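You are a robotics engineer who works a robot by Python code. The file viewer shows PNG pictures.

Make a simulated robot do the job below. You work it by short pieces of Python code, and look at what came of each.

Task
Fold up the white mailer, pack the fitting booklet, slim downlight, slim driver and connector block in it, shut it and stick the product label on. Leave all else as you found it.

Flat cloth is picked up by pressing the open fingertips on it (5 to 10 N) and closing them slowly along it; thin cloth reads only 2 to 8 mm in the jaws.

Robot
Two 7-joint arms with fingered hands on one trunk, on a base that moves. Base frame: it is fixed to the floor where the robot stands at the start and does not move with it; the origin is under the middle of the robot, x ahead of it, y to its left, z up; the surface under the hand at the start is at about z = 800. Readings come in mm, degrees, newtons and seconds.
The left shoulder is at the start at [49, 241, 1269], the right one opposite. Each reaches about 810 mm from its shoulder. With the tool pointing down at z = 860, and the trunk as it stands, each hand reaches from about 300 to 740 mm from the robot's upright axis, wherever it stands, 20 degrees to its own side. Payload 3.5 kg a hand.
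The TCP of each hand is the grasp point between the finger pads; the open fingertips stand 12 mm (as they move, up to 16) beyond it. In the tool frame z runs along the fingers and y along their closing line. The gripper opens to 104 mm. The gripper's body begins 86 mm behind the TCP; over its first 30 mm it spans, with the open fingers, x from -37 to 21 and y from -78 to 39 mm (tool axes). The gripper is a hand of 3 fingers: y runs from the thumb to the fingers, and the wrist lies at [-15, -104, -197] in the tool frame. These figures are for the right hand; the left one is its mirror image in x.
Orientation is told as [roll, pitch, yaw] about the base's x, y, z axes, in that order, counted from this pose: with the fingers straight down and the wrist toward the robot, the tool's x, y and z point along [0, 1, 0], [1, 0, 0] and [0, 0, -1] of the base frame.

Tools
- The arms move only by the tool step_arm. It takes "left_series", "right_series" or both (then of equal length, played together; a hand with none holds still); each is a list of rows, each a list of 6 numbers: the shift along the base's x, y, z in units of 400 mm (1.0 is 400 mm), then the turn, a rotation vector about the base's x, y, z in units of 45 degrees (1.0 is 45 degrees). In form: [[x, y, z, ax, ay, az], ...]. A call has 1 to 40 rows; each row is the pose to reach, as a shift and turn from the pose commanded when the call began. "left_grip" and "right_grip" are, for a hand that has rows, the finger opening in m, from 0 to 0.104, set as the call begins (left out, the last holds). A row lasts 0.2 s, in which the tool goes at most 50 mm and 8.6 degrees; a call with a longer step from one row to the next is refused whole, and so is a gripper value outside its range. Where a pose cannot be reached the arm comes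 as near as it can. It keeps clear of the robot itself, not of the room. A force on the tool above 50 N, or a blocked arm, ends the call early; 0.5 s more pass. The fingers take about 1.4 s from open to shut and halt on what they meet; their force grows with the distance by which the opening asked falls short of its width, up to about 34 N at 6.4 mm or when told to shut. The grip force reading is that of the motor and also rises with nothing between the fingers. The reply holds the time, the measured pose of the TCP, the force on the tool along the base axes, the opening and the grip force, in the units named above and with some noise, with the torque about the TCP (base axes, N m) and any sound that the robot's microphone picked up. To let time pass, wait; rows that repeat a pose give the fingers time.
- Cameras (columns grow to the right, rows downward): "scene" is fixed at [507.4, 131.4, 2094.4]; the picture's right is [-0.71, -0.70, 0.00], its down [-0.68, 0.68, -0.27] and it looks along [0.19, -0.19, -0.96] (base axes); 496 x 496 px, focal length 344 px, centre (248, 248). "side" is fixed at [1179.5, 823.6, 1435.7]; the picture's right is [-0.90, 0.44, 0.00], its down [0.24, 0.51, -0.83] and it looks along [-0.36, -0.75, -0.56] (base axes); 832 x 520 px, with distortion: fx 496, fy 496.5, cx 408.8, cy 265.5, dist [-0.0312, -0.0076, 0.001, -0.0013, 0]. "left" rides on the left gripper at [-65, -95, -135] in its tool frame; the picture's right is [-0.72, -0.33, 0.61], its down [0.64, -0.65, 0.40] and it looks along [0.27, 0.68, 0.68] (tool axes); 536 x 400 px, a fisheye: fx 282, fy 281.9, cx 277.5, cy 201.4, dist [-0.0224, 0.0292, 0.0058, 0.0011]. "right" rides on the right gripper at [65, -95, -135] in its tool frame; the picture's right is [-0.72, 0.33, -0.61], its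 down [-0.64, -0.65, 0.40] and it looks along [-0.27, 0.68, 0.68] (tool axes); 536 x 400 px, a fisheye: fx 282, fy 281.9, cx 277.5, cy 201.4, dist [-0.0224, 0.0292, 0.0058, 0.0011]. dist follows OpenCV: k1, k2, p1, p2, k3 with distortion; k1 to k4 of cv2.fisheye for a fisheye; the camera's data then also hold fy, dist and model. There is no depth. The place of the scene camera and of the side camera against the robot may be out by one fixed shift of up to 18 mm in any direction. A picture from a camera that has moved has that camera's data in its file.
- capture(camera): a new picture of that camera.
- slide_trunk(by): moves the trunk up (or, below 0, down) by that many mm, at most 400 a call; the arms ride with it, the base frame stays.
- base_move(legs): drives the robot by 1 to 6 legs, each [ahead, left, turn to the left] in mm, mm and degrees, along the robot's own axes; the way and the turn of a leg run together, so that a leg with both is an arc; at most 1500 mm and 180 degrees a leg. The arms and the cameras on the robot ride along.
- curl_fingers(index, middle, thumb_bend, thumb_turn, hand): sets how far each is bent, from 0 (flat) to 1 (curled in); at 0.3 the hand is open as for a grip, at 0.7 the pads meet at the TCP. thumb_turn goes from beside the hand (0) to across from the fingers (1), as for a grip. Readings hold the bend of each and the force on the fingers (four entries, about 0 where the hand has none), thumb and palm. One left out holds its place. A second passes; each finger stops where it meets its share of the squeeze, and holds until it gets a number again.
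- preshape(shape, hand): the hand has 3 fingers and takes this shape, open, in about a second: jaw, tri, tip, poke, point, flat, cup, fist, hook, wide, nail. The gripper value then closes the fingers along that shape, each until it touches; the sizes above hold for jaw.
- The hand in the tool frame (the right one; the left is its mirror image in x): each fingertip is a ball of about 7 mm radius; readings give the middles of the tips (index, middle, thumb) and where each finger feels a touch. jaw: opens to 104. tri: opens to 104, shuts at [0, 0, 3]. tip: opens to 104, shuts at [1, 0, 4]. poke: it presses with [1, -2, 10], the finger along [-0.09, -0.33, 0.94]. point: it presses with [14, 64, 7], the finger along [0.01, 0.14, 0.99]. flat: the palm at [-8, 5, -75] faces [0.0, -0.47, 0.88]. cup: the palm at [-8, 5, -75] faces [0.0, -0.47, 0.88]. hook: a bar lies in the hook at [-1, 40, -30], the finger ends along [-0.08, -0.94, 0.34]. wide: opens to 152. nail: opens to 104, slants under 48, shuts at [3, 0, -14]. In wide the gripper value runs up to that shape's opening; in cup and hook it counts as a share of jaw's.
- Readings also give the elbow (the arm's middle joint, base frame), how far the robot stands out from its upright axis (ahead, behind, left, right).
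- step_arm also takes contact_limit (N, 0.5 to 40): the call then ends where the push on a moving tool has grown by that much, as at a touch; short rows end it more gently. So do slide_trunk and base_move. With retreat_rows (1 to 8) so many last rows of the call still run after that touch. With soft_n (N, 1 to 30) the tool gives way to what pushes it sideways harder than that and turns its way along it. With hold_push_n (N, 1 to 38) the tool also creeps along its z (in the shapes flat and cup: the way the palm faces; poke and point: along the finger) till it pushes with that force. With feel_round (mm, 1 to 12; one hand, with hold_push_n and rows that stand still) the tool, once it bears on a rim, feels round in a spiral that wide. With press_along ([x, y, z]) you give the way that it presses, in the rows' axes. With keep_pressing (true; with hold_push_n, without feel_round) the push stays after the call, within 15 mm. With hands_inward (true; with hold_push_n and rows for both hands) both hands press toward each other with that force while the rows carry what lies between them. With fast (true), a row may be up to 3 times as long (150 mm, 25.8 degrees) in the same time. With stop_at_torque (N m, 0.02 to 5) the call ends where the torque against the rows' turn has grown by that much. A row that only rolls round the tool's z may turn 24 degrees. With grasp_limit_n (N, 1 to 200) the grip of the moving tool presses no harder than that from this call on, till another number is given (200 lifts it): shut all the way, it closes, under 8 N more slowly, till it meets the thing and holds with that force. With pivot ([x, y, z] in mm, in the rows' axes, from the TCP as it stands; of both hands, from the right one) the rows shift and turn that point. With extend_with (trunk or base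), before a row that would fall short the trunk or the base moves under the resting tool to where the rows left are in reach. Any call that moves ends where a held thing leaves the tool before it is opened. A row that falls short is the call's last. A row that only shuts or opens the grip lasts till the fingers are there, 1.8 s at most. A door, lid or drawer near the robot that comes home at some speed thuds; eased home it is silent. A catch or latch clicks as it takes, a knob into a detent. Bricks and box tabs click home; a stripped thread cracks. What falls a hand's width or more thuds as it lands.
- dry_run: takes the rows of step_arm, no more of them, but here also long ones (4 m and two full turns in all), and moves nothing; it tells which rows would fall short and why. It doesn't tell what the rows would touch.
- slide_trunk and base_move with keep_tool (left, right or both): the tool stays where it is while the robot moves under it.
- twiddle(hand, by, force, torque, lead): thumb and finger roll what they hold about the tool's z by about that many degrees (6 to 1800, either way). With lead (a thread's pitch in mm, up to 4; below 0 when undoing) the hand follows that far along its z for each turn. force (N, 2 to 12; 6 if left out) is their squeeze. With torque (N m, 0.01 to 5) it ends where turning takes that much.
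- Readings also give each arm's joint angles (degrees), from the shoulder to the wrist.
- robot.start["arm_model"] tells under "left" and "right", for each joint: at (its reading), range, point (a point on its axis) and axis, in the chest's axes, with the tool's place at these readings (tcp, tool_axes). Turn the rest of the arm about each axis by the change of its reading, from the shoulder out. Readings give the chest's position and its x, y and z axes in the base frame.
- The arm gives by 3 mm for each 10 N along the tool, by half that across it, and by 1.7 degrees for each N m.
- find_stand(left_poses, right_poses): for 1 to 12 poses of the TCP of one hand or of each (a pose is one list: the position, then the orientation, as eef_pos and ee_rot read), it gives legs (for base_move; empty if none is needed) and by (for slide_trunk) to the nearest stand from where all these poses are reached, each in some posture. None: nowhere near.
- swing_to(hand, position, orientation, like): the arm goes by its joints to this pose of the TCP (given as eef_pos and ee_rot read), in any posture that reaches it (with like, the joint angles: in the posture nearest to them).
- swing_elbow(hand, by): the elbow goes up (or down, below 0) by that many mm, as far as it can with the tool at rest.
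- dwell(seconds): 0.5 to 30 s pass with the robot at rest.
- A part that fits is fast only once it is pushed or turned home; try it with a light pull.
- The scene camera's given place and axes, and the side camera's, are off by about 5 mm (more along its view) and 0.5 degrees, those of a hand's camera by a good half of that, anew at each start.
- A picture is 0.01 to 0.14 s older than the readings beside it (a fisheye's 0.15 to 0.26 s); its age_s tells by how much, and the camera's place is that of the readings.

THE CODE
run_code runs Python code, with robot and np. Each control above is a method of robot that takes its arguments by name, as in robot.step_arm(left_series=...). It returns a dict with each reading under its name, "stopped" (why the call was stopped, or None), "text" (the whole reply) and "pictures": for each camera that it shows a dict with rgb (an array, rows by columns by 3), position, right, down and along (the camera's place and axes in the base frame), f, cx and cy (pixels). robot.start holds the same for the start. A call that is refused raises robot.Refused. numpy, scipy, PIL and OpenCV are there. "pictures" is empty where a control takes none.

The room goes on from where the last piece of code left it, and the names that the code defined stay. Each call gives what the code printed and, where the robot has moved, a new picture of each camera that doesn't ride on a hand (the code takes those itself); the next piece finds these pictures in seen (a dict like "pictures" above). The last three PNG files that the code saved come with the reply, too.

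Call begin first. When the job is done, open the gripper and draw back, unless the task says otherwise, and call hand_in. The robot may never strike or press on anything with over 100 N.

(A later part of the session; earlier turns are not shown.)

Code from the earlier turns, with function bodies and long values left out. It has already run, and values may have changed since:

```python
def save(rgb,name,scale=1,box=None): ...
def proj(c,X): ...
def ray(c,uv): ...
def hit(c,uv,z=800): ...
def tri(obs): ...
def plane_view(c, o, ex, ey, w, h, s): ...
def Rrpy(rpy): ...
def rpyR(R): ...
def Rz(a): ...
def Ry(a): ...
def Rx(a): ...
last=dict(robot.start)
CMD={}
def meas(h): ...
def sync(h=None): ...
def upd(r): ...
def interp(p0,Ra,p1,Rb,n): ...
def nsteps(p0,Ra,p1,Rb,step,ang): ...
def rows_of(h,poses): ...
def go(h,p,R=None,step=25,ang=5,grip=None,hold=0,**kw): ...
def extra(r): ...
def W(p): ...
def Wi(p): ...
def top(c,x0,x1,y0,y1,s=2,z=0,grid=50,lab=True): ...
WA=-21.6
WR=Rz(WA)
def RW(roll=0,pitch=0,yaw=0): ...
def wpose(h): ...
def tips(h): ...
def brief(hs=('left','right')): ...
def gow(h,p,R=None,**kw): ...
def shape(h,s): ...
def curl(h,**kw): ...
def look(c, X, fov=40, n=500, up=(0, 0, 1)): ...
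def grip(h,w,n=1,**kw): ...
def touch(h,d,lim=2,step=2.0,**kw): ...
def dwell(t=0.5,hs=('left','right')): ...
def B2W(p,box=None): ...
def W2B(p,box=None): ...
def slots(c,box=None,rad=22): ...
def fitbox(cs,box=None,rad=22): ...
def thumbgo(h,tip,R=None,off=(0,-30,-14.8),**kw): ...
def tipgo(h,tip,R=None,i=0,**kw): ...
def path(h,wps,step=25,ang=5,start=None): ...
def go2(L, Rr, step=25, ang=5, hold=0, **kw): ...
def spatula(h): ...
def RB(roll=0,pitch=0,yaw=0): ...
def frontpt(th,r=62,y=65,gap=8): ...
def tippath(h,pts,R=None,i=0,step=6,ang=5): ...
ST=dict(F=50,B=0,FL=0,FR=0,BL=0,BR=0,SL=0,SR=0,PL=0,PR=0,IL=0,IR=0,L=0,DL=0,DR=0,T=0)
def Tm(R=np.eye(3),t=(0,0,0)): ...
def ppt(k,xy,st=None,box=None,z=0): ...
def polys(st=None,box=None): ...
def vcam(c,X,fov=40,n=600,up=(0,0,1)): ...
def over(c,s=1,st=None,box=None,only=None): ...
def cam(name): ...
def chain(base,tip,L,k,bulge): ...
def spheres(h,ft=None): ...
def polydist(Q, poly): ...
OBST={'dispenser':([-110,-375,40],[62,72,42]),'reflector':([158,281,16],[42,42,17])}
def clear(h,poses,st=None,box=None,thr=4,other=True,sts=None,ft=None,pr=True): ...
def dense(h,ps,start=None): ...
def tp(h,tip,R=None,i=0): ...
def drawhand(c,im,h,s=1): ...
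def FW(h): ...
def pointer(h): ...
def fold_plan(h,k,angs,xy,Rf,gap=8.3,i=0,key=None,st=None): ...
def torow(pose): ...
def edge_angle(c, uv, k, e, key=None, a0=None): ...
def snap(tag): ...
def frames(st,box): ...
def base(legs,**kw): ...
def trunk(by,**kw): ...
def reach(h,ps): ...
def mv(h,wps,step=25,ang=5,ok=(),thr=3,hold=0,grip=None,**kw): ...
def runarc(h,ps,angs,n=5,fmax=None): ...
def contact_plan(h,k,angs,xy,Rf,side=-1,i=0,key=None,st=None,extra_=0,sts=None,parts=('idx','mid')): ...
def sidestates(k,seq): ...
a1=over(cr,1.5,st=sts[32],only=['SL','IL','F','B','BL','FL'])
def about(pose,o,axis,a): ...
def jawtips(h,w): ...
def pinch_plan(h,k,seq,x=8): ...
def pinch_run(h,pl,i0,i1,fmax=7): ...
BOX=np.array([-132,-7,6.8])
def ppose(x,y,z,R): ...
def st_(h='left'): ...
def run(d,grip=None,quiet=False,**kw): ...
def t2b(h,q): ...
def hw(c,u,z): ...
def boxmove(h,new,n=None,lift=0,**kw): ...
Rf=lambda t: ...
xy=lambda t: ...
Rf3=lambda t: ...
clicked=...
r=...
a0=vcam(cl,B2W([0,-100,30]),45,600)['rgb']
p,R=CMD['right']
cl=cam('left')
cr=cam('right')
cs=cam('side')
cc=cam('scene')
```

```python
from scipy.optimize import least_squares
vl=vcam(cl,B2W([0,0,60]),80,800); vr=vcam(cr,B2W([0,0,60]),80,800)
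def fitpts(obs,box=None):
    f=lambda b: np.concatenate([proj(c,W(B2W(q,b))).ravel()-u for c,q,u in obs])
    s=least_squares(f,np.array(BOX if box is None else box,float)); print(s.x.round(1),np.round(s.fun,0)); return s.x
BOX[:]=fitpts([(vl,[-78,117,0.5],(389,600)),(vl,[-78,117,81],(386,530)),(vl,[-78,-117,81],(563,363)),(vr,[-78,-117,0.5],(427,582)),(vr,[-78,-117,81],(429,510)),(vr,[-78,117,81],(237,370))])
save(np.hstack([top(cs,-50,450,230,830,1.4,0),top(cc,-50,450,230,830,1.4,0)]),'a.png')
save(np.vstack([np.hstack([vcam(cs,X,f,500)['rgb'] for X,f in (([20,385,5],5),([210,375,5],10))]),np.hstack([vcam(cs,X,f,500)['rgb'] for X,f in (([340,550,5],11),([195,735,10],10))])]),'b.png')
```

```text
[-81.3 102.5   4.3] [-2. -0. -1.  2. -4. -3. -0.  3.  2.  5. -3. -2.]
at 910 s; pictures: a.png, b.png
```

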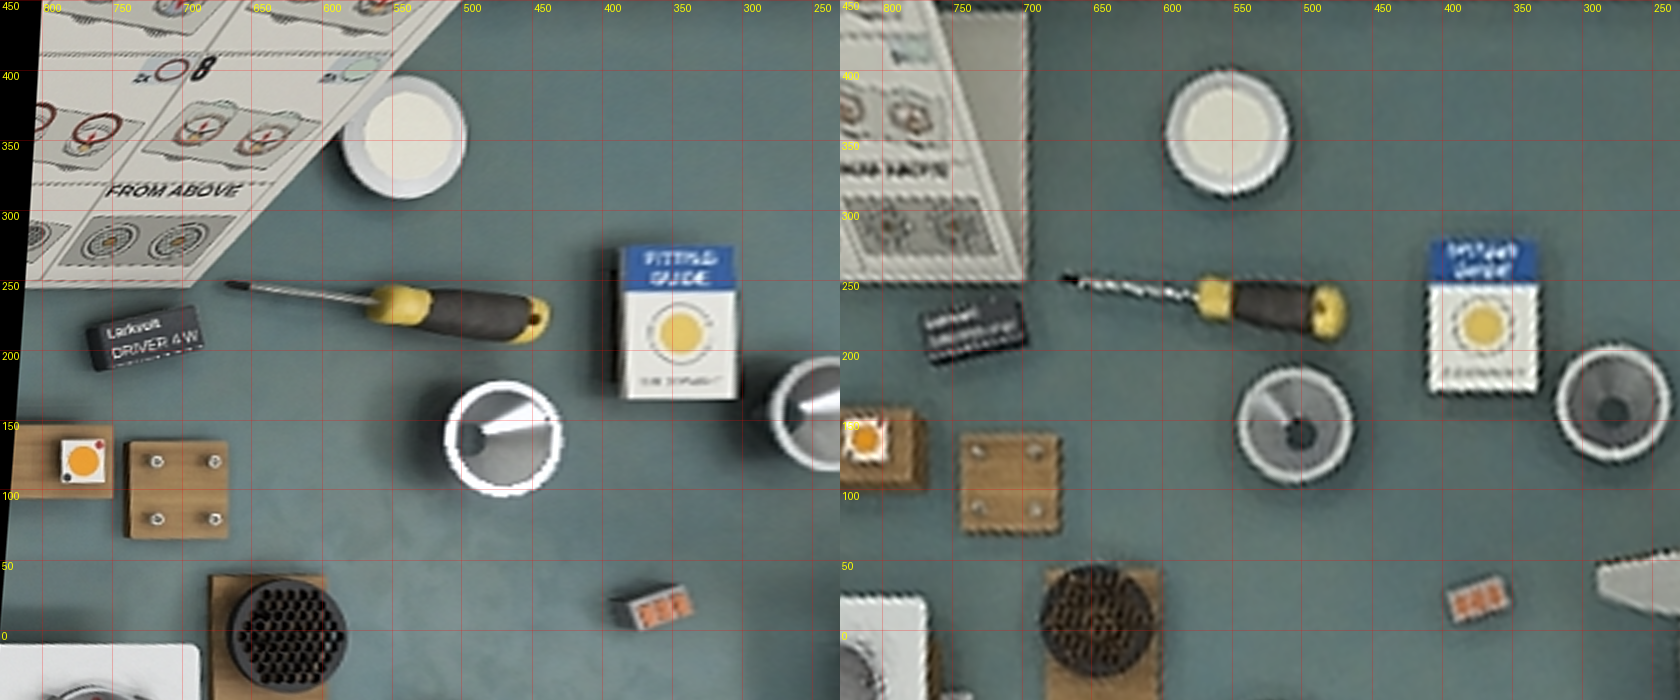

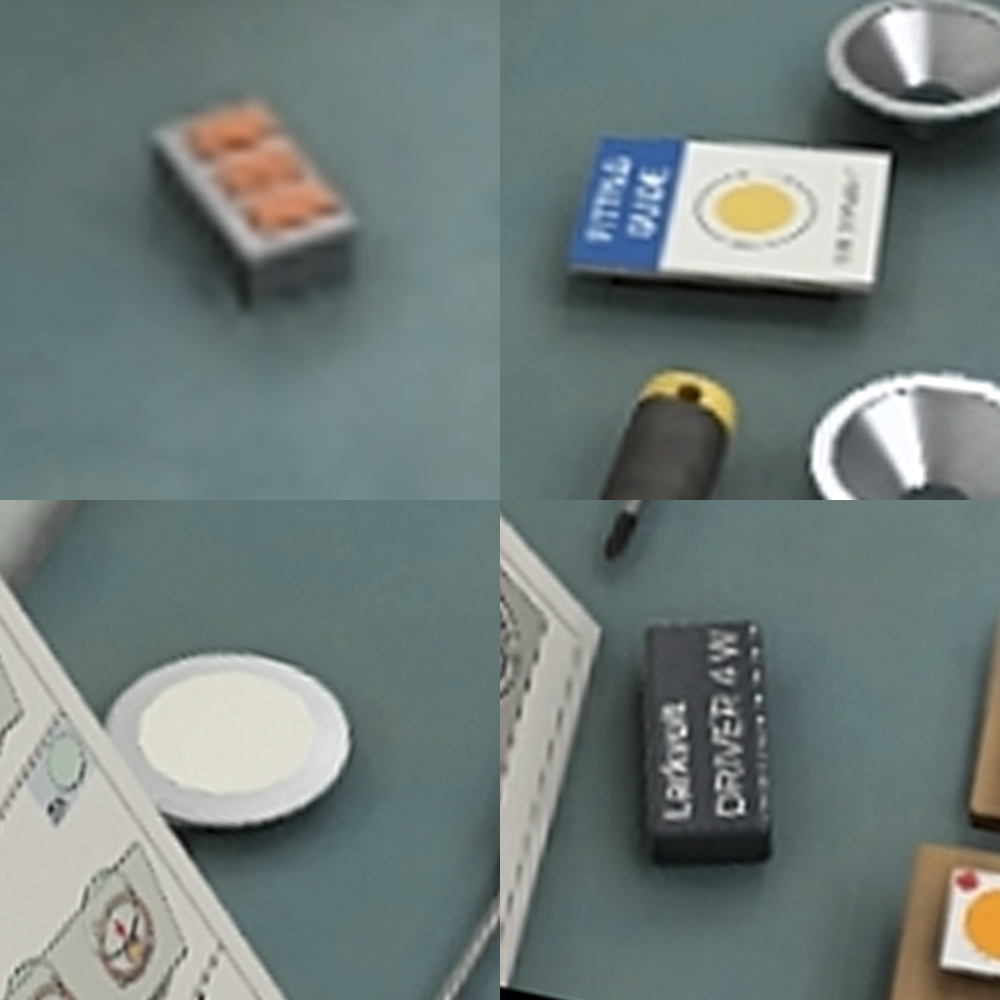

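```python
def tv(px,py): return np.array([450-py/1.4,830-px/1.4,0])
OBJ={}
for n,a,b in (('book',(679,322),(643,316)),('light',(404,137),(388,133)),('driver',(143,335),(133,330)),('block',(660,605),(638,599)),('bookTL',(622,247),(590,240)),('bookBR',(737,398),(697,391)),('refl2',(503,438),(456,425))):
    X,e=tri([(cs,proj(cs,W(tv(*a))).ravel()),(cc,proj(cc,W(tv(*b))).ravel())]); OBJ[n]=Wi(X); print(n,Wi(X).round(1),np.round(e,1))
print('leg foot',hw(vr,(290,640),-800),hw(vr,(158,452),-800),'leg r',hw(vl,(603,595),-800),hw(vl,(628,490),-800))
print(last['stands out'],Wi([*last['robot x, y, heading'][:2],0]),last['robot x, y, heading'],Wi(last['chest position']))
P=lambda X,ro,pi,ya: [*W(X),ro,pi,ya+WA]
for L in ([P([345,552,12],0,0,0)],[P([345,552,12],0,-15,0)],[P([345,552,12],0,0,0),P([-75,60,20],0,0,0),P([205,737,12],0,0,15),P([215,372,20],0,0,-90)]):
    print(robot.find_stand(left_poses=L))
```

```text
book [217.1 369.3  18.8] [0.2 0.2]
light [349.3 550.7   9.8] [0.8 0.8]
driver [210.6 732.5   7.3] [1. 1.]
block [ 19.6 373.3  11.6] [0. 0.]
bookTL [270.2 406.8  17.5] [1. 1.]
bookBR [164.  331.2  20.2] [0.1 0.1]
refl2 [137.1 499.6  26.7] [0.9 0.9]
leg foot [-133.45560465  414.08958368 -800.        ] [-137.9110839  1247.05193008 -800.        ] leg r [-232.36565935 -452.3340879  -800.        ] [-132.06383658 -817.96358423 -800.        ]
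[492.0, 240.0, 578.0, 492.0] [-650.78655284   -9.97301398 -800.        ] [32.0, 12.7, -21.5] [-590.95921366  -11.1303755   369.3       ]
{'stopped': None, 'text': 'legs: [[300.0, 225.0, 0.0], [0.0, 0.0, -30.0]]\nby: 0.0', 'legs': [[300.0, 225.0, 0.0], [0.0, 0.0, -30.0]], 'by': 0.0, 'pictures': {}}
{'stopped': None, 'text': 'legs: [[300.0, 225.0, 0.0], [0.0, 0.0, -15.0]]\nby: 0.0', 'legs': [[300.0, 225.0, 0.0], [0.0, 0.0, -15.0]], 'by': 0.0, 'pictures': {}}
{'stopped': None, 'text': 'legs: [[225.0, 300.0, 0.0], [0.0, 0.0, -30.0]]\nby: -100.0', 'legs': [[225.0, 300.0, 0.0], [0.0, 0.0, -30.0]], 'by': -100.0, 'pictures': {}}
at 910 s; pictures: scene, side
```

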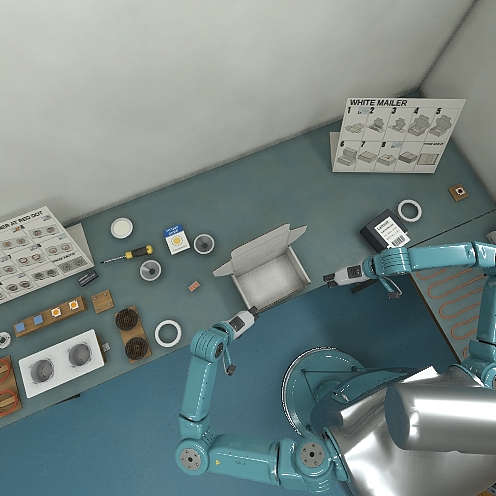

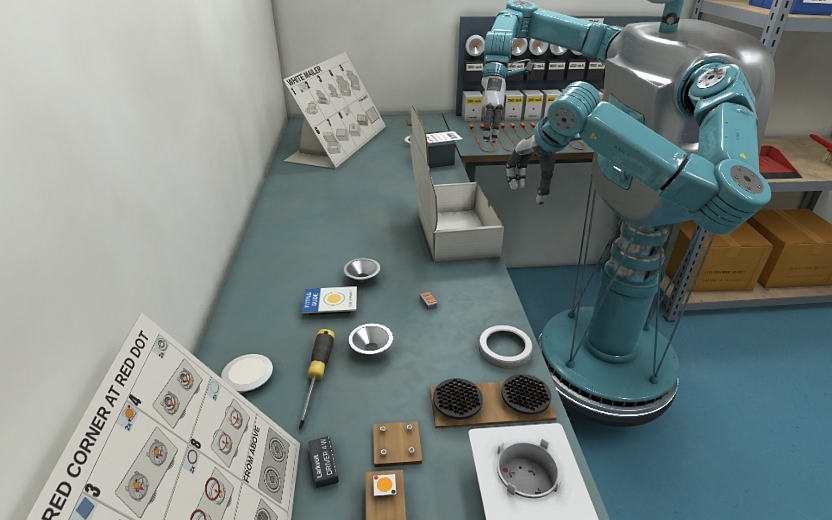

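```python
print('chest front',[tri([(cs,u)] ) if 0 else None for u in []])
def hy(c,u,y):
    p=Wi(c['position']); d=WR.T@ray(c,np.array(u,float)).reshape(3); return (p+d*(y-p[1])/d[1]).round()
print([hy(cs,u,y) for u,y in (((606,100),60),((596,175),60),((615,215),60),((650,225),100))])
OBST['reflector']=([158,281,16],[42,42,17]); OBST['reflector2']=([137,500,14],[42,42,15]); OBST['screwdriver']=([232,570,14],[24,108,15]); OBST['card2']=([400,900,150],[150,205,150])
mv('right',[([-290,-300,120],RW(0,0,50))],step=30)
base([[0,300,0],[225,0,0],[0,0,-25]])
brief(); print(last['stands out'])
cl=cam('left'); save(cl['rgb'],'a.png',2)
```

```text
chest front []
[array([-420.,   60.,  317.]), array([-435.,   60.,  131.]), array([-512.,   60.,   15.]), array([-593.,  100.,    4.])]
  right [-287.7, -300.5, 120.7] [-0.1, 0.1, 50.7] F [-0.3, -0.0, -0.5] w 38.6 ff [0.1, 0.0, 0.0, 0.0, 0.0, 0.0] tips [[-276.0, -275.1, 117.2], [-261.9, -286.3, 116.2], [-304.7, -322.6, 117.4]]
base [-426.4  294.2    0. ] -24.4
  left [95.8, 348.7, 190.7] [-0.1, 0.2, -95.0] F [0.7, -0.9, 0.0] w 58.6 ff [0.0, 0.0, 0.0, 0.1, 0.0, 0.1] tips [[86.5, 312.3, 187.3], [103.8, 311.8, 187.5], [99.4, 386.5, 187.4]]
  right [-221.0, -122.9, 122.2] [-0.1, 0.1, 25.3] F [0.3, -1.1, -0.3] w 38.6 ff [0.0, 0.0, 0.0, 0.0, 0.0, 0.0] tips [[-199.5, -105.0, 118.7], [-191.6, -121.1, 117.7], [-245.8, -135.5, 118.9]]
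[492.0, 240.0, 577.0, 610.0]
at 917 s; pictures: scene, side, a.png
```

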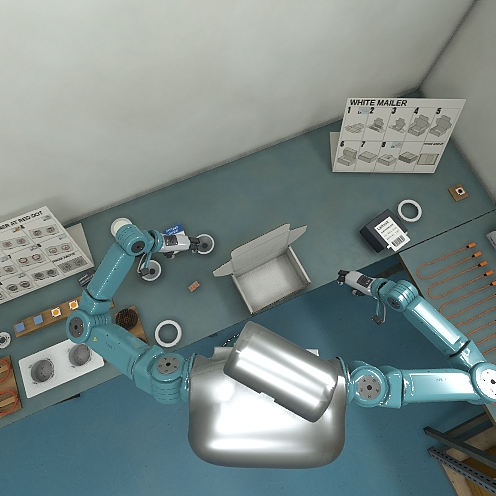

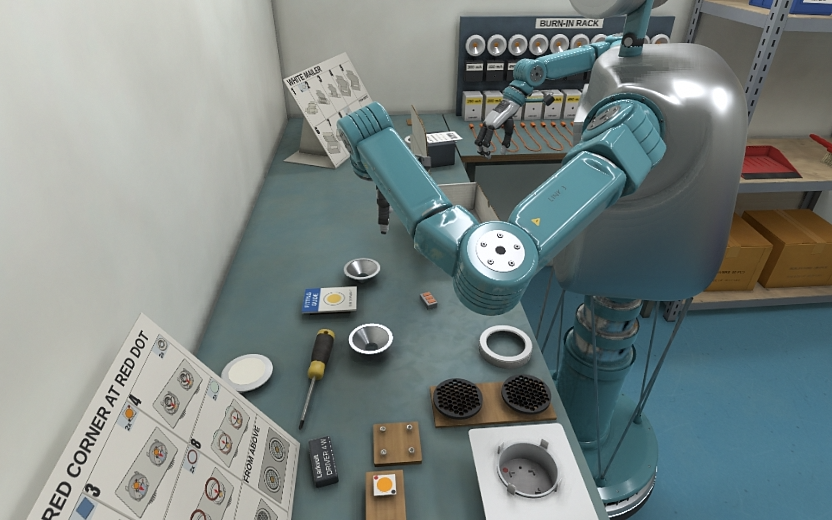

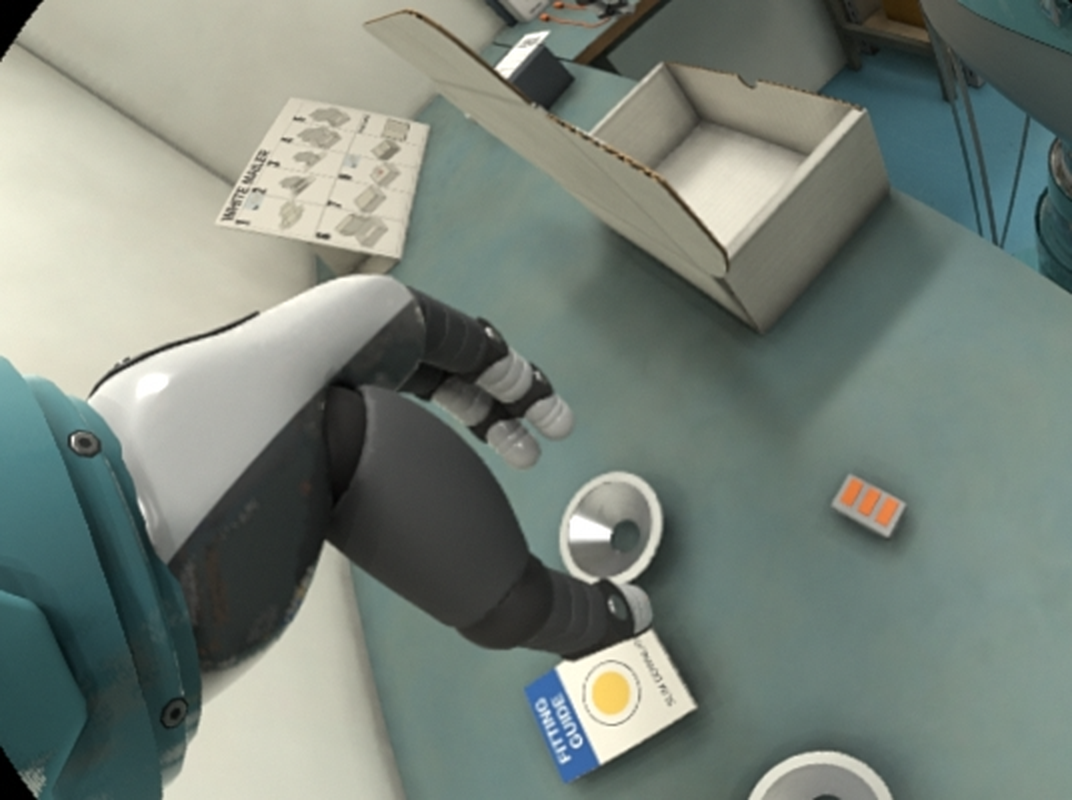

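```python
cl0=cl
mv('left',[([240,369,120],RW(0,0,-90))],step=25,grip=100)
cl=cam('left')
save(np.hstack([top(cl0,120,320,270,470,3.5,18.5,grid=20),top(cl,120,320,270,470,3.5,18.5,grid=20)]),'a.png')
save(np.hstack([vcam(cl,[217,369,10],45,700)['rgb'],vcam(cl0,[20,373,8],14,700)['rgb']]),'b.png')
```

```text
left [240.9, 370.8, 120.1] [-0.3, 0.2, -90.2] F [-0.0, -0.8, 0.1] w 96.9 ff [0.0, 0.1, 0.0, 0.0, 0.0, 0.1] tips [[234.5, 317.7, 115.8], [251.9, 313.2, 115.9], [241.4, 427.0, 118.8]]
at 919 s; pictures: scene, side, a.png, b.png
```

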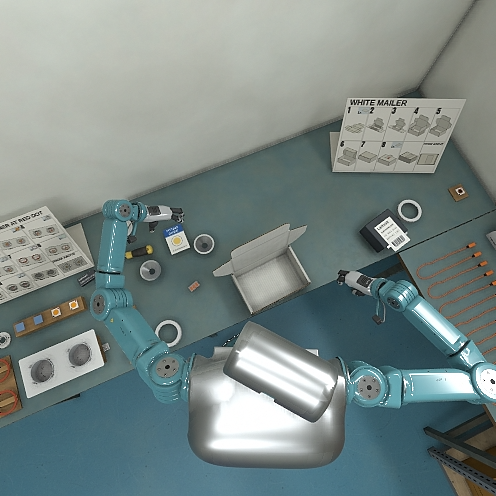

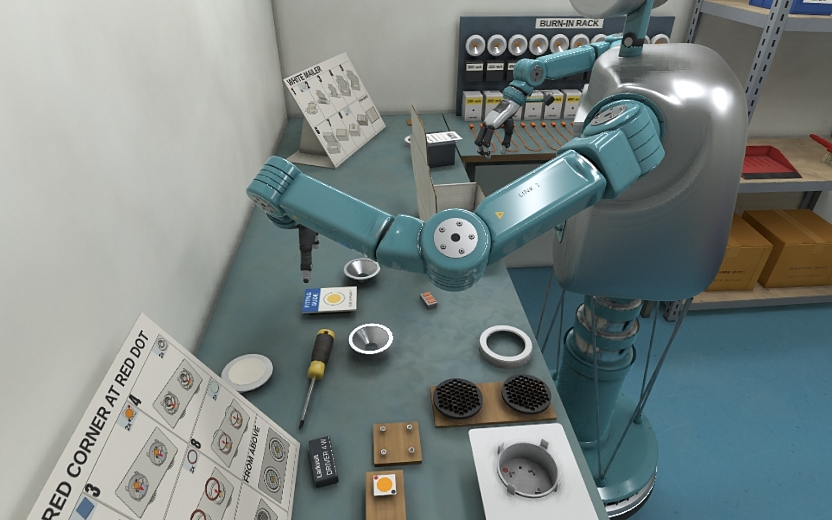

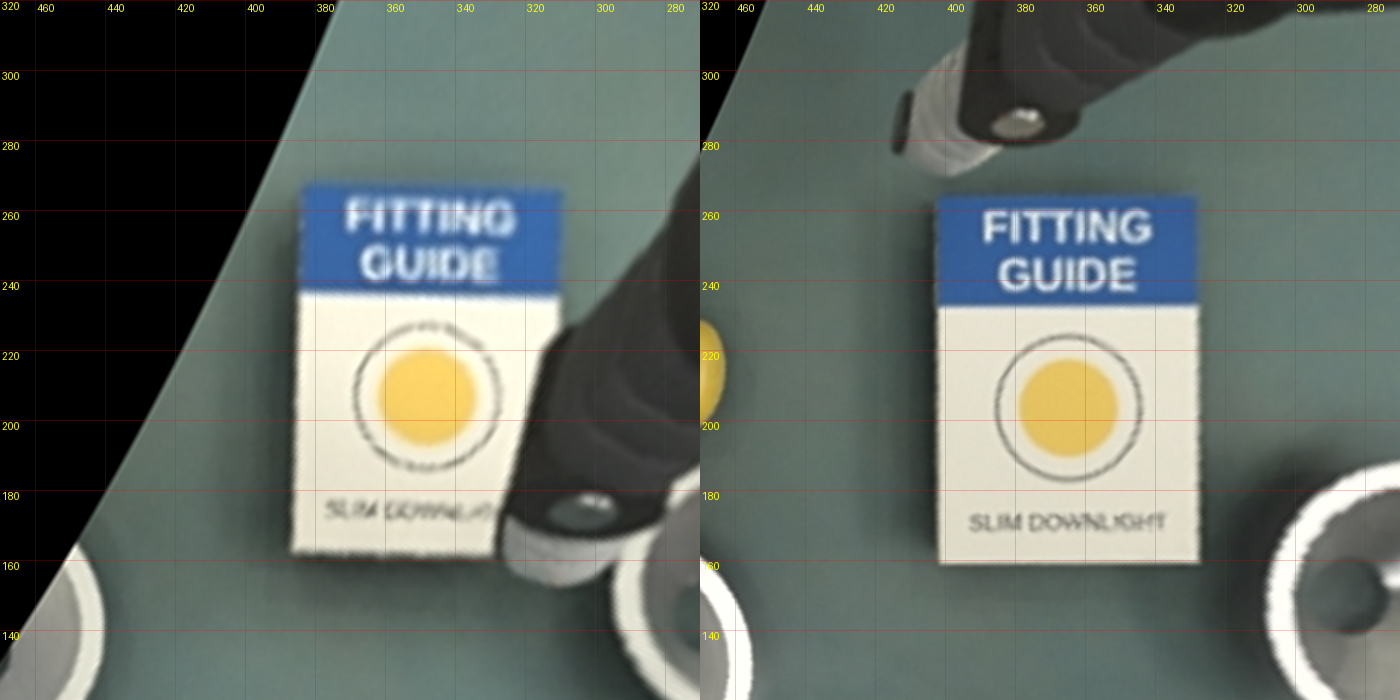

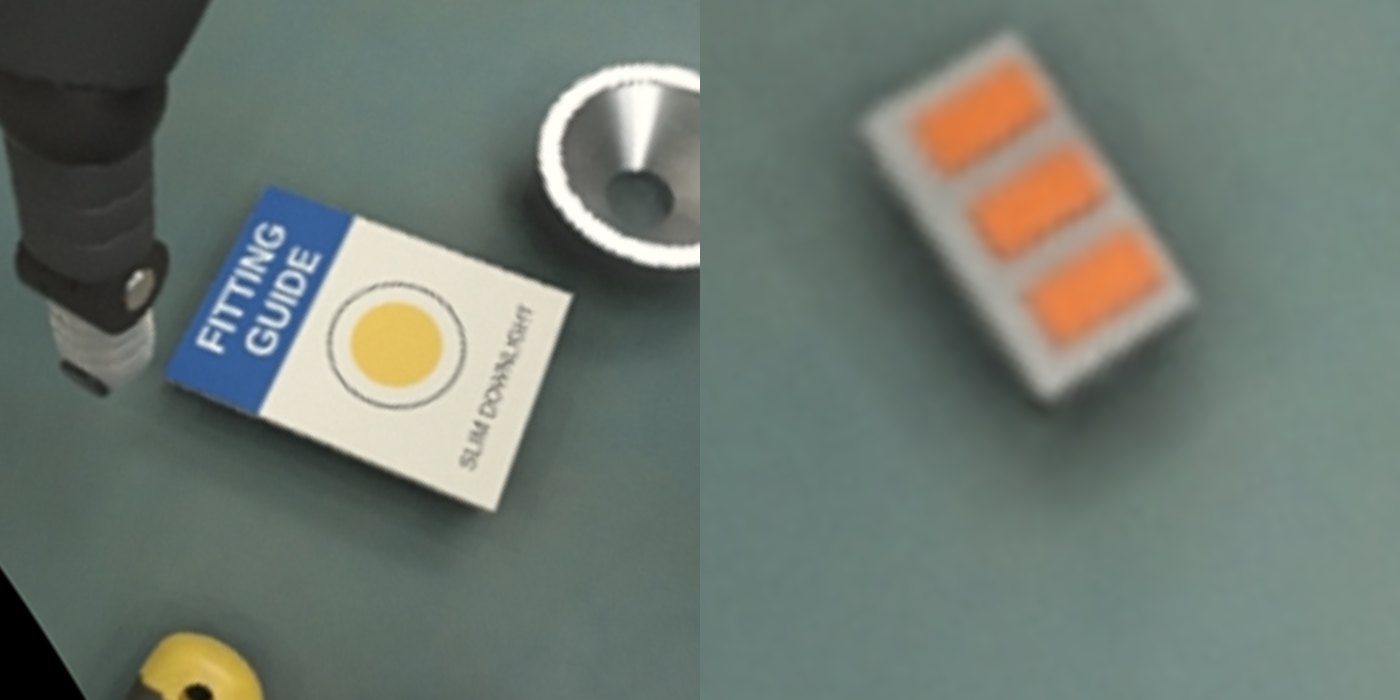

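```python
R=RW(0,0,-90)
mv('left',[([213,366.5,60],R)],step=20,grip=92)
mv('left',[([213,366.5,18.5],R)],step=8,hold=1)
cl=cam('left'); a0=vcam(cl,[213,366,17],60,700)['rgb']
r=grip('left',60,6,grasp_limit_n=6); st_(); print(last['left_touch'])
p,R=CMD['left']; go('left',p+[0,0,12],R,step=3,hold=1)
cl=cam('left'); a1=vcam(cl,[213,366,27],60,700)['rgb']
save(np.hstack([a0,a1]),'a.png')
```

```text
left [213.0, 364.5, 59.2] [-0.2, 0.2, -90.1] F [-0.3, 0.7, -0.6] w 91.8 ff [0.0, 0.0, 0.0, 0.0, 0.1, 0.0] tips [[206.4, 312.3, 55.0], [223.0, 311.7, 54.1], [214.5, 418.6, 56.8]]
  clearance left {'reflector': (-1.5, 'idxM', 11)} of 12
Traceback (most recent call last):
  File "code128", line 3, in <module>
    mv('left',[([213,366.5,18.5],R)],step=8,hold=1)
    ~~^^^^^^^^^^^^^^^^^^^^^^^^^^^^^^^^^^^^^^^^^^^^^
  File "code55", line 9, in mv
    if bad: raise Exception('would touch %s'%bad)
            ^^^^^^^^^^^^^^^^^^^^^^^^^^^^^^^^^^^^^
Exception: would touch {'reflector': (-1.5, 'idxM', 11)}
at 920 s; pictures: scene, side
```

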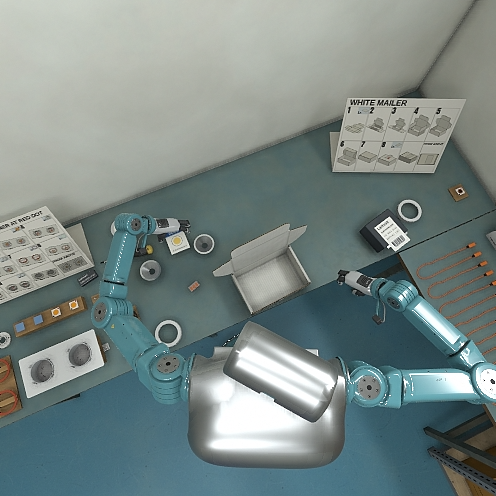

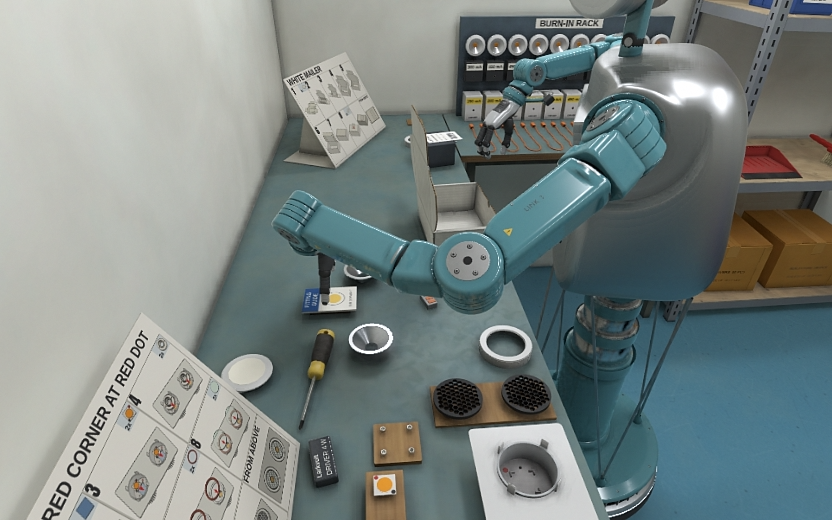

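```python
mv('left',[([213,367,18.5],R)],step=8,hold=1,ok=('reflector',))
cl=cam('left'); a0=vcam(cl,[213,366,17],60,700)['rgb']
r=grip('left',60,6,grasp_limit_n=6); print(last['left_grip_width'],last['left_finger forces'],FW('left'),last['left_touch'])
p,R=CMD['left']; go('left',p+[0,0,12],R,step=3,hold=1)
cl=cam('left'); a1=vcam(cl,[213,366,27],60,700)['rgb']
save(np.hstack([a0,a1]),'a.png')
```

```text
clearance left {'reflector': (-1.5, 'idxM', 11)} of 12
  left [212.1, 367.6, 16.9] [-0.2, 0.2, -90.1] F [0.1, 0.3, 0.4] w 92.0 ff [0.1, 0.0, 0.0, 0.0, 0.1, 0.0] tips [[205.5, 315.4, 12.7], [222.1, 314.8, 11.8], [212.5, 420.7, 14.0]]
66.5 [4.4, 1.0, 0.1, 0.1, 5.6, 0.0] [-0.4  0.6 -0.2] [[-5.3, 39.0, -2.0], [10.5, 38.1, -2.7], [0.3, -35.9, -0.2]]
  left [212.3, 366.0, 28.8] [-0.2, 0.2, -90.1] F [0.2, -0.9, -0.3] w 65.8 ff [4.6, 0.6, 0.0, 0.0, 5.4, 0.1] tips [[206.7, 324.0, 24.8], [223.8, 325.9, 24.4], [212.8, 406.6, 26.1]]
at 925 s; pictures: scene, side, a.png
```

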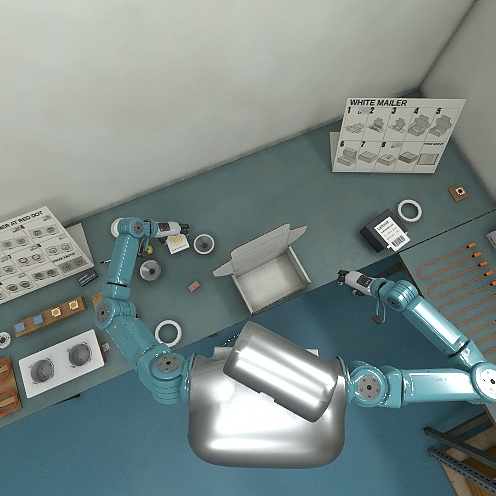

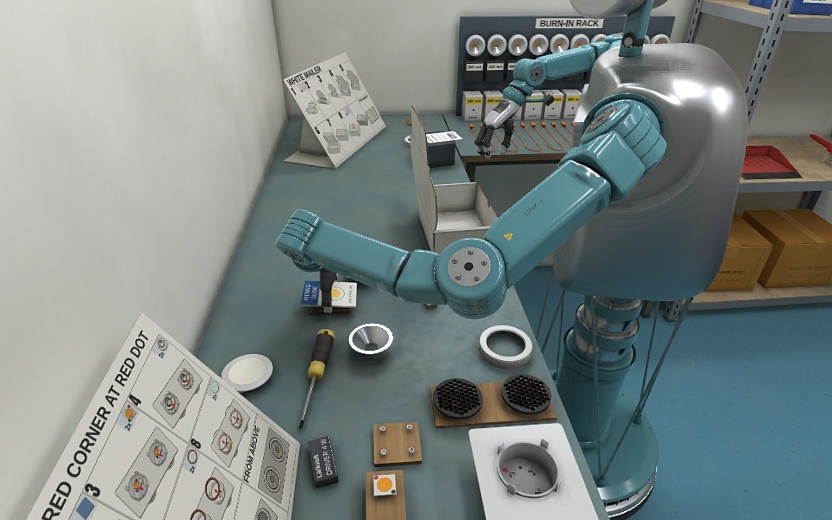

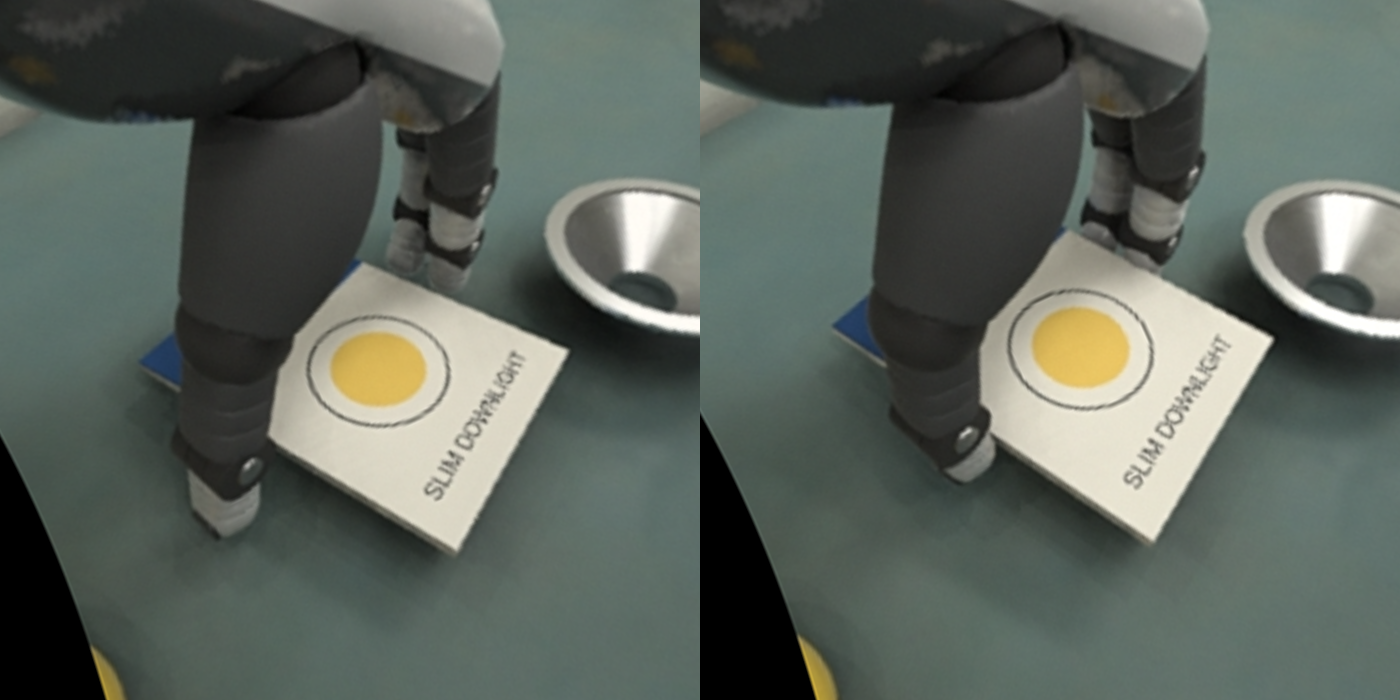

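```python
Rb=RB(0,0,-90)
mv('left',[([213,367,125],R),([60,385,125],R),(B2W([0,250,125]),Rb),(B2W([5,46,115]),Rb)],step=22,hold=1)
print(Wi(last['left_elbow']).round(),Wi(last['chest position']).round())
cl=cam('left'); save(over(vcam(cl,B2W([0,30,40]),85,900)),'a.png')
```

```text
clearance left {'reflector': (0.8, 'idxD', 0)} of 142
Traceback (most recent call last):
  File "code130", line 2, in <module>
    mv('left',[([213,367,125],R),([60,385,125],R),(B2W([0,250,125]),Rb),(B2W([5,46,115]),Rb)],step=22,hold=1)
    ~~^^^^^^^^^^^^^^^^^^^^^^^^^^^^^^^^^^^^^^^^^^^^^^^^^^^^^^^^^^^^^^^^^^^^^^^^^^^^^^^^^^^^^^^^^^^^^^^^^^^^^^^
  File "code55", line 11, in mv
    if not t.startswith('every'): raise Exception(t)
                                  ^^^^^^^^^^^^^^^^^^
Exception: left hand would fall short: row 18, 19, 20, 21, 22, 23, 24, 25, 26, 27, 28 (row 18: joint 4 at its end (1 is at the shoulder); short by 6.0 mm and 0.0 degrees; another posture of the arm reaches the last pose; with extend_with the robot looks for a place from which the rows are in reach)
at 925 s; pictures: scene, side
```

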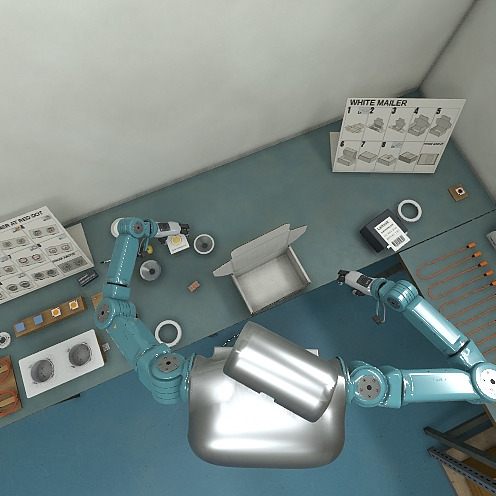

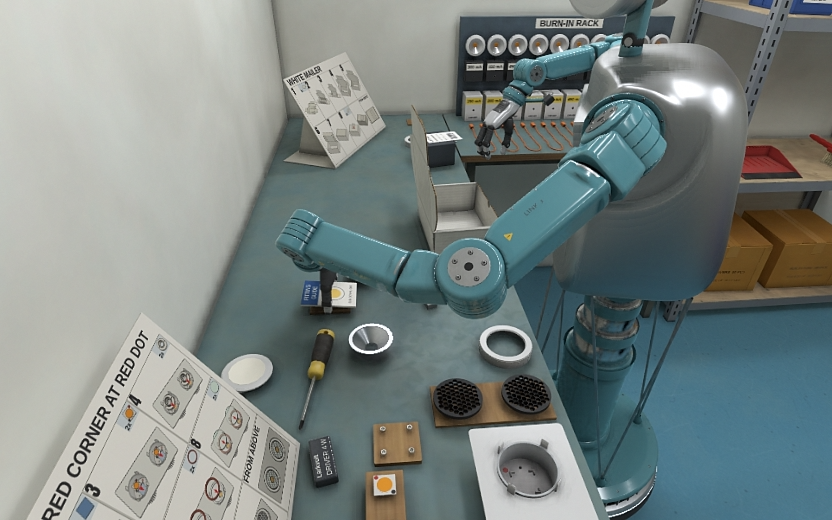

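```python
print('shelf foot',hw(cs,(668,318),-800).round(),'elbow r',Wi(last['right_elbow']).round())
def rpose():
    x,y,h=last['robot x, y, heading']; return np.array([*Wi([x,y,800])[:2],h-WA])
def drive(x,y,hd=None,**kw):
    c=rpose(); d=Rz(-c[2])[:2,:2]@(np.array([x,y])-c[:2]); legs=[[float(d[0]),float(d[1]),0.]]
    if hd is not None and abs(hd-c[2])>0.7: legs.append([0.,0.,float(hd-c[2])])
    base(legs,**kw)
mv('left',[([213,367,110],R),([213,420,130],R)],step=20,ok=('reflector',),thr=0)
drive(-615,294)
brief(['left'])
Rb=RB(0,0,-90)
mv('left',[(B2W([0,300,125]),Rb),(B2W([5,46,115]),Rb)],step=22,hold=1)
cl=cam('left'); save(over(vcam(cl,B2W([0,30,40]),85,900)),'a.png')
```

```text
shelf foot [-1173.  -437.  -800.] elbow r [-580. -234.  360.]
  left [213.8, 421.1, 130.2] [-0.2, 0.2, -90.1] F [0.4, -0.0, -0.8] w 60.9 ff [5.0, 0.1, 0.1, 0.1, 5.2, 0.0] tips [[208.1, 382.2, 126.4], [224.9, 384.8, 126.0], [214.2, 460.4, 126.9]]
base [-610.8  291.2    0. ] -24.4
  left [26.8, 422.8, 129.6] [-0.3, 0.1, -89.8] F [-0.4, -0.6, -0.2] w 61.6 ff [5.8, 0.1, 0.1, 0.0, 5.9, 0.0] tips [[21.2, 383.8, 125.9], [38.0, 386.5, 125.5], [26.9, 462.1, 126.3]]
  left [-80.5, 149.9, 115.0] [0.2, 0.3, -86.0] F [0.3, -0.3, 0.0] w 61.3 ff [5.7, 0.0, 0.0, 0.1, 5.7, 0.0] tips [[-83.5, 110.7, 111.1], [-66.9, 114.5, 110.8], [-82.9, 189.1, 111.8]]
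at 932 s; pictures: scene, side, a.png
```

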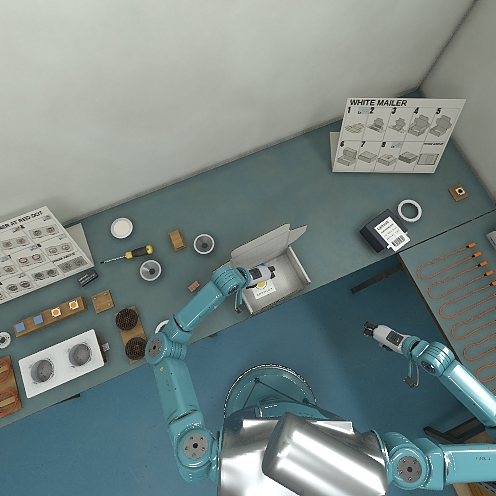

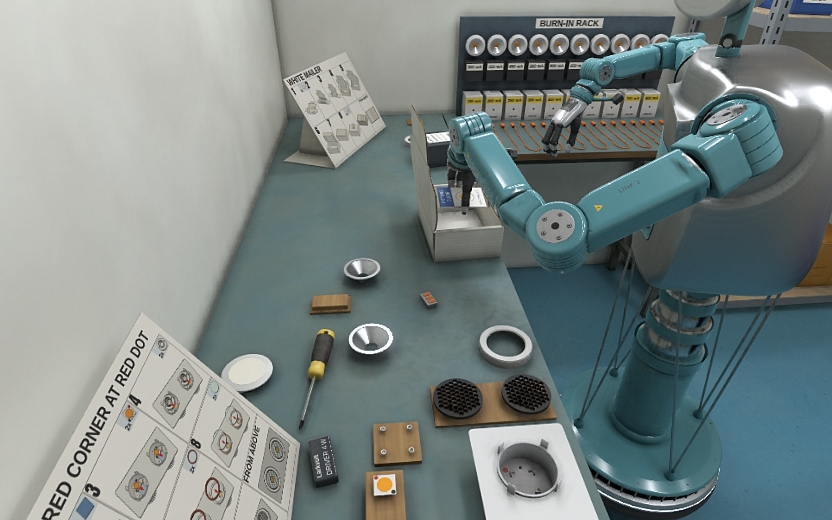

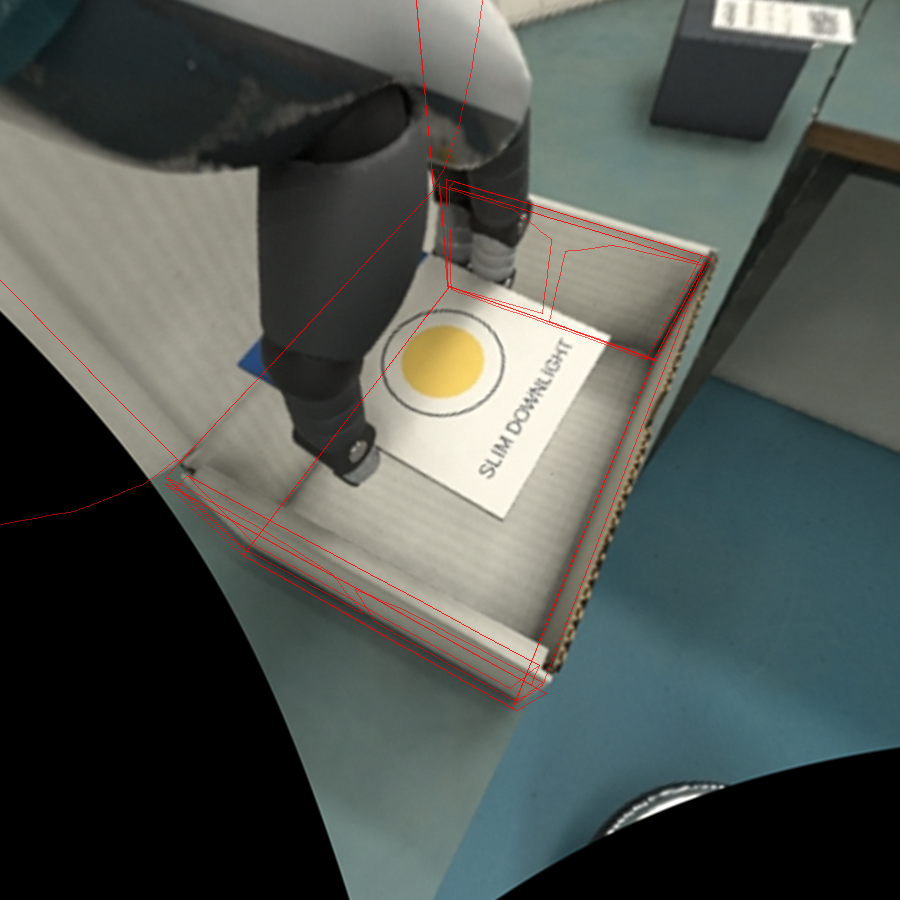

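```python
BOX[:]=fitpts([(vcam(cl,B2W([0,30,40]),85,900),q,u) for q,u in (([-78,117,81],(553,679)),([-78,-117,81],(716,252)),([-78,117,0.5],(520,700)))])
Rb=RB(0,0,-90)
mv('left',[(B2W([8,43,100]),Rb),(B2W([8,43,26]),Rb)],step=12,thr=1)
touch('left',[0,0,-12],lim=2.5); p,R=CMD['left']; go('left',p+[0,0,1],R,quiet=True)
for w in (68,74,80,86):
    r=grip('left',w,2); print(last['left_grip_width'],last['left_finger forces'],FW('left'))
sync('left'); cl=cam('left'); a0=vcam(cl,B2W([0,40,10]),70,700)['rgb']
p,R=CMD['left']; go('left',p+[0,0,110],R,step=12)
cl=cam('left'); save(np.hstack([a0,over(vcam(cl,B2W([0,30,40]),85,700))]),'a.png')
```

```text
[-82.1  96.4   4.1] [-1. -0.  0. -0.  1.  0.]
  left [-76.7, 140.9, 25.6] [0.3, 0.0, -86.1] F [-0.2, -0.2, -0.1] w 61.3 ff [5.6, 0.1, 0.0, 0.0, 5.7, 0.1] tips [[-79.7, 101.7, 21.9], [-63.1, 105.4, 21.7], [-79.1, 180.1, 22.2]]
  left [-77.2, 139.9, 15.7] [0.3, 0.0, -86.1] F [0.7, -0.1, 1.0] w 61.3 ff [5.5, 1.0, 0.1, 0.0, 5.6, 0.0] tips [[-80.2, 100.7, 12.0], [-63.6, 104.5, 11.8], [-79.5, 179.1, 12.3]]
67.9 [0.0, 0.2, 0.1, 0.0, 0.0, 0.0] [0.4 0.5 0.2]
73.9 [0.0, 0.0, 0.1, 0.1, 0.0, 0.0] [0.5 0.7 0.2]
80.0 [0.1, 0.0, 0.0, 0.0, 0.0, 0.1] [ 0.3  0.8 -0.1]
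85.8 [0.0, 0.0, 0.0, 0.0, 0.0, 0.1] [-0.8  0.4  0.7]
  left [-77.2, 141.0, 125.4] [0.4, 0.0, -86.1] F [0.5, -0.4, -0.4] w 85.8 ff [0.0, 0.0, 0.1, 0.0, 0.0, 0.1] tips [[-80.7, 91.1, 121.7], [-62.9, 92.4, 121.5], [-80.7, 191.9, 122.3]]
at 942 s; pictures: scene, side, a.png
```

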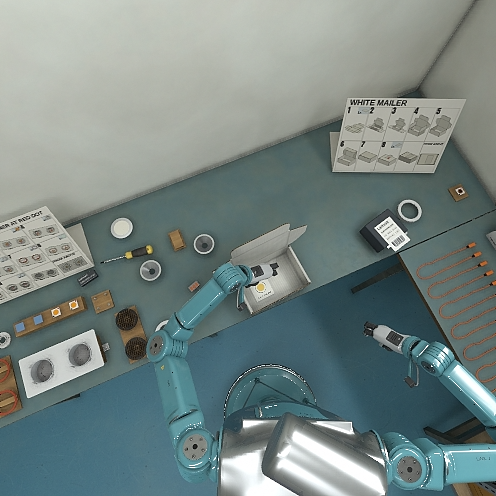

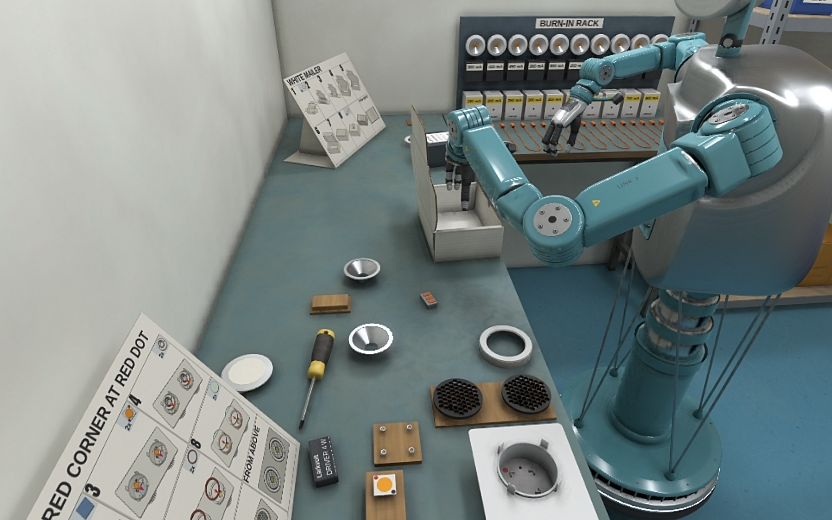

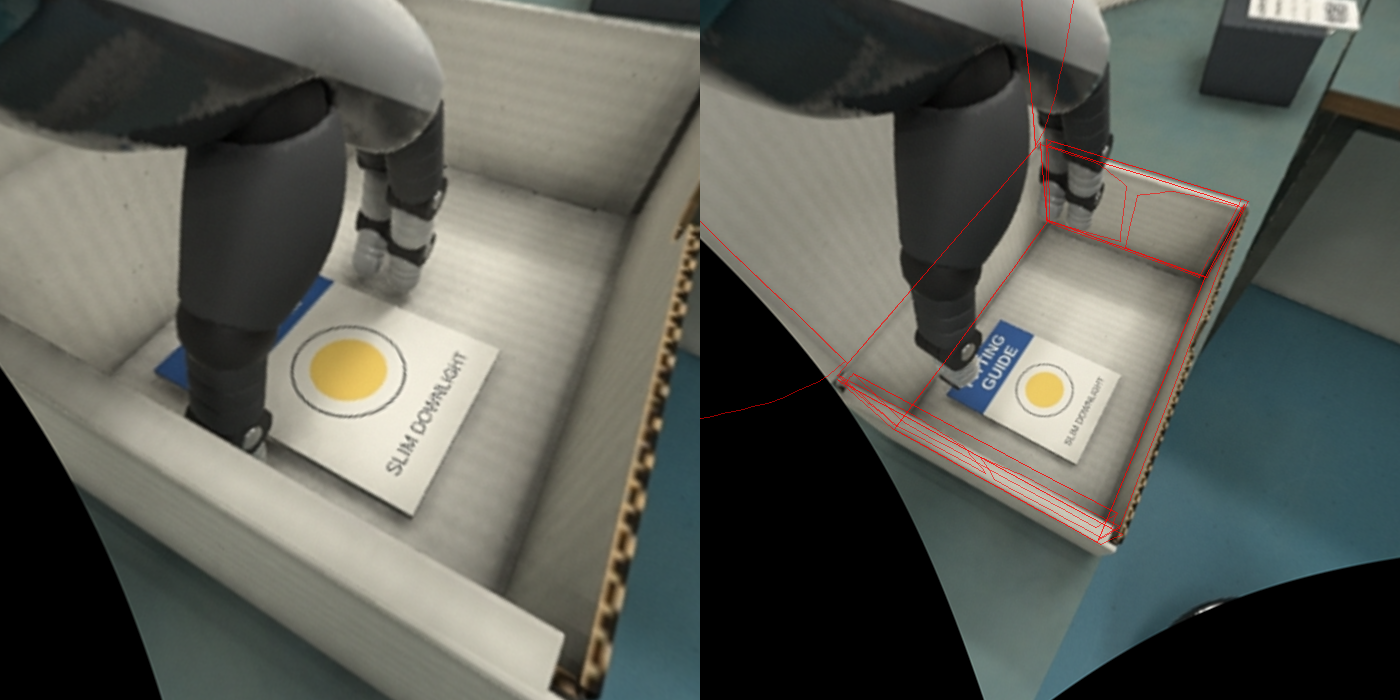

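```python
OBST['riser']=([213,368,8],[42,24,9])
mv('left',[(B2W([0,300,130]),Rb),([27,440,130],RW(0,0,-80))],step=30)
drive(-426,294)
mv('left',[([330,550,110],RW(0,0,-45))],step=25,grip=104,hold=2)
cl=cam('left'); cs=cam('side')
save(np.hstack([top(cl,280,420,480,620,5,10,grid=20),vcam(cl,[349,551,5],40,700)['rgb']]),'a.png')
```

```text
left [24.9, 440.6, 130.1] [-0.5, 0.1, -80.1] F [0.1, -0.2, 0.3] w 85.8 ff [0.0, 0.0, 0.1, 0.0, 0.0, 0.0] tips [[26.6, 390.7, 126.4], [44.1, 393.8, 125.9], [16.0, 490.8, 127.1]]
base [-433.9  293.8    0. ] -24.799999999999997
  left [330.8, 550.9, 111.3] [-0.1, 0.1, -44.8] F [-0.0, -0.4, 0.2] w 98.7 ff [0.1, 0.0, 0.0, 0.0, 0.0, 0.0] tips [[367.9, 505.2, 107.5], [379.9, 516.6, 107.5], [287.9, 592.6, 109.1]]
at 950 s; pictures: scene, side, a.png
```

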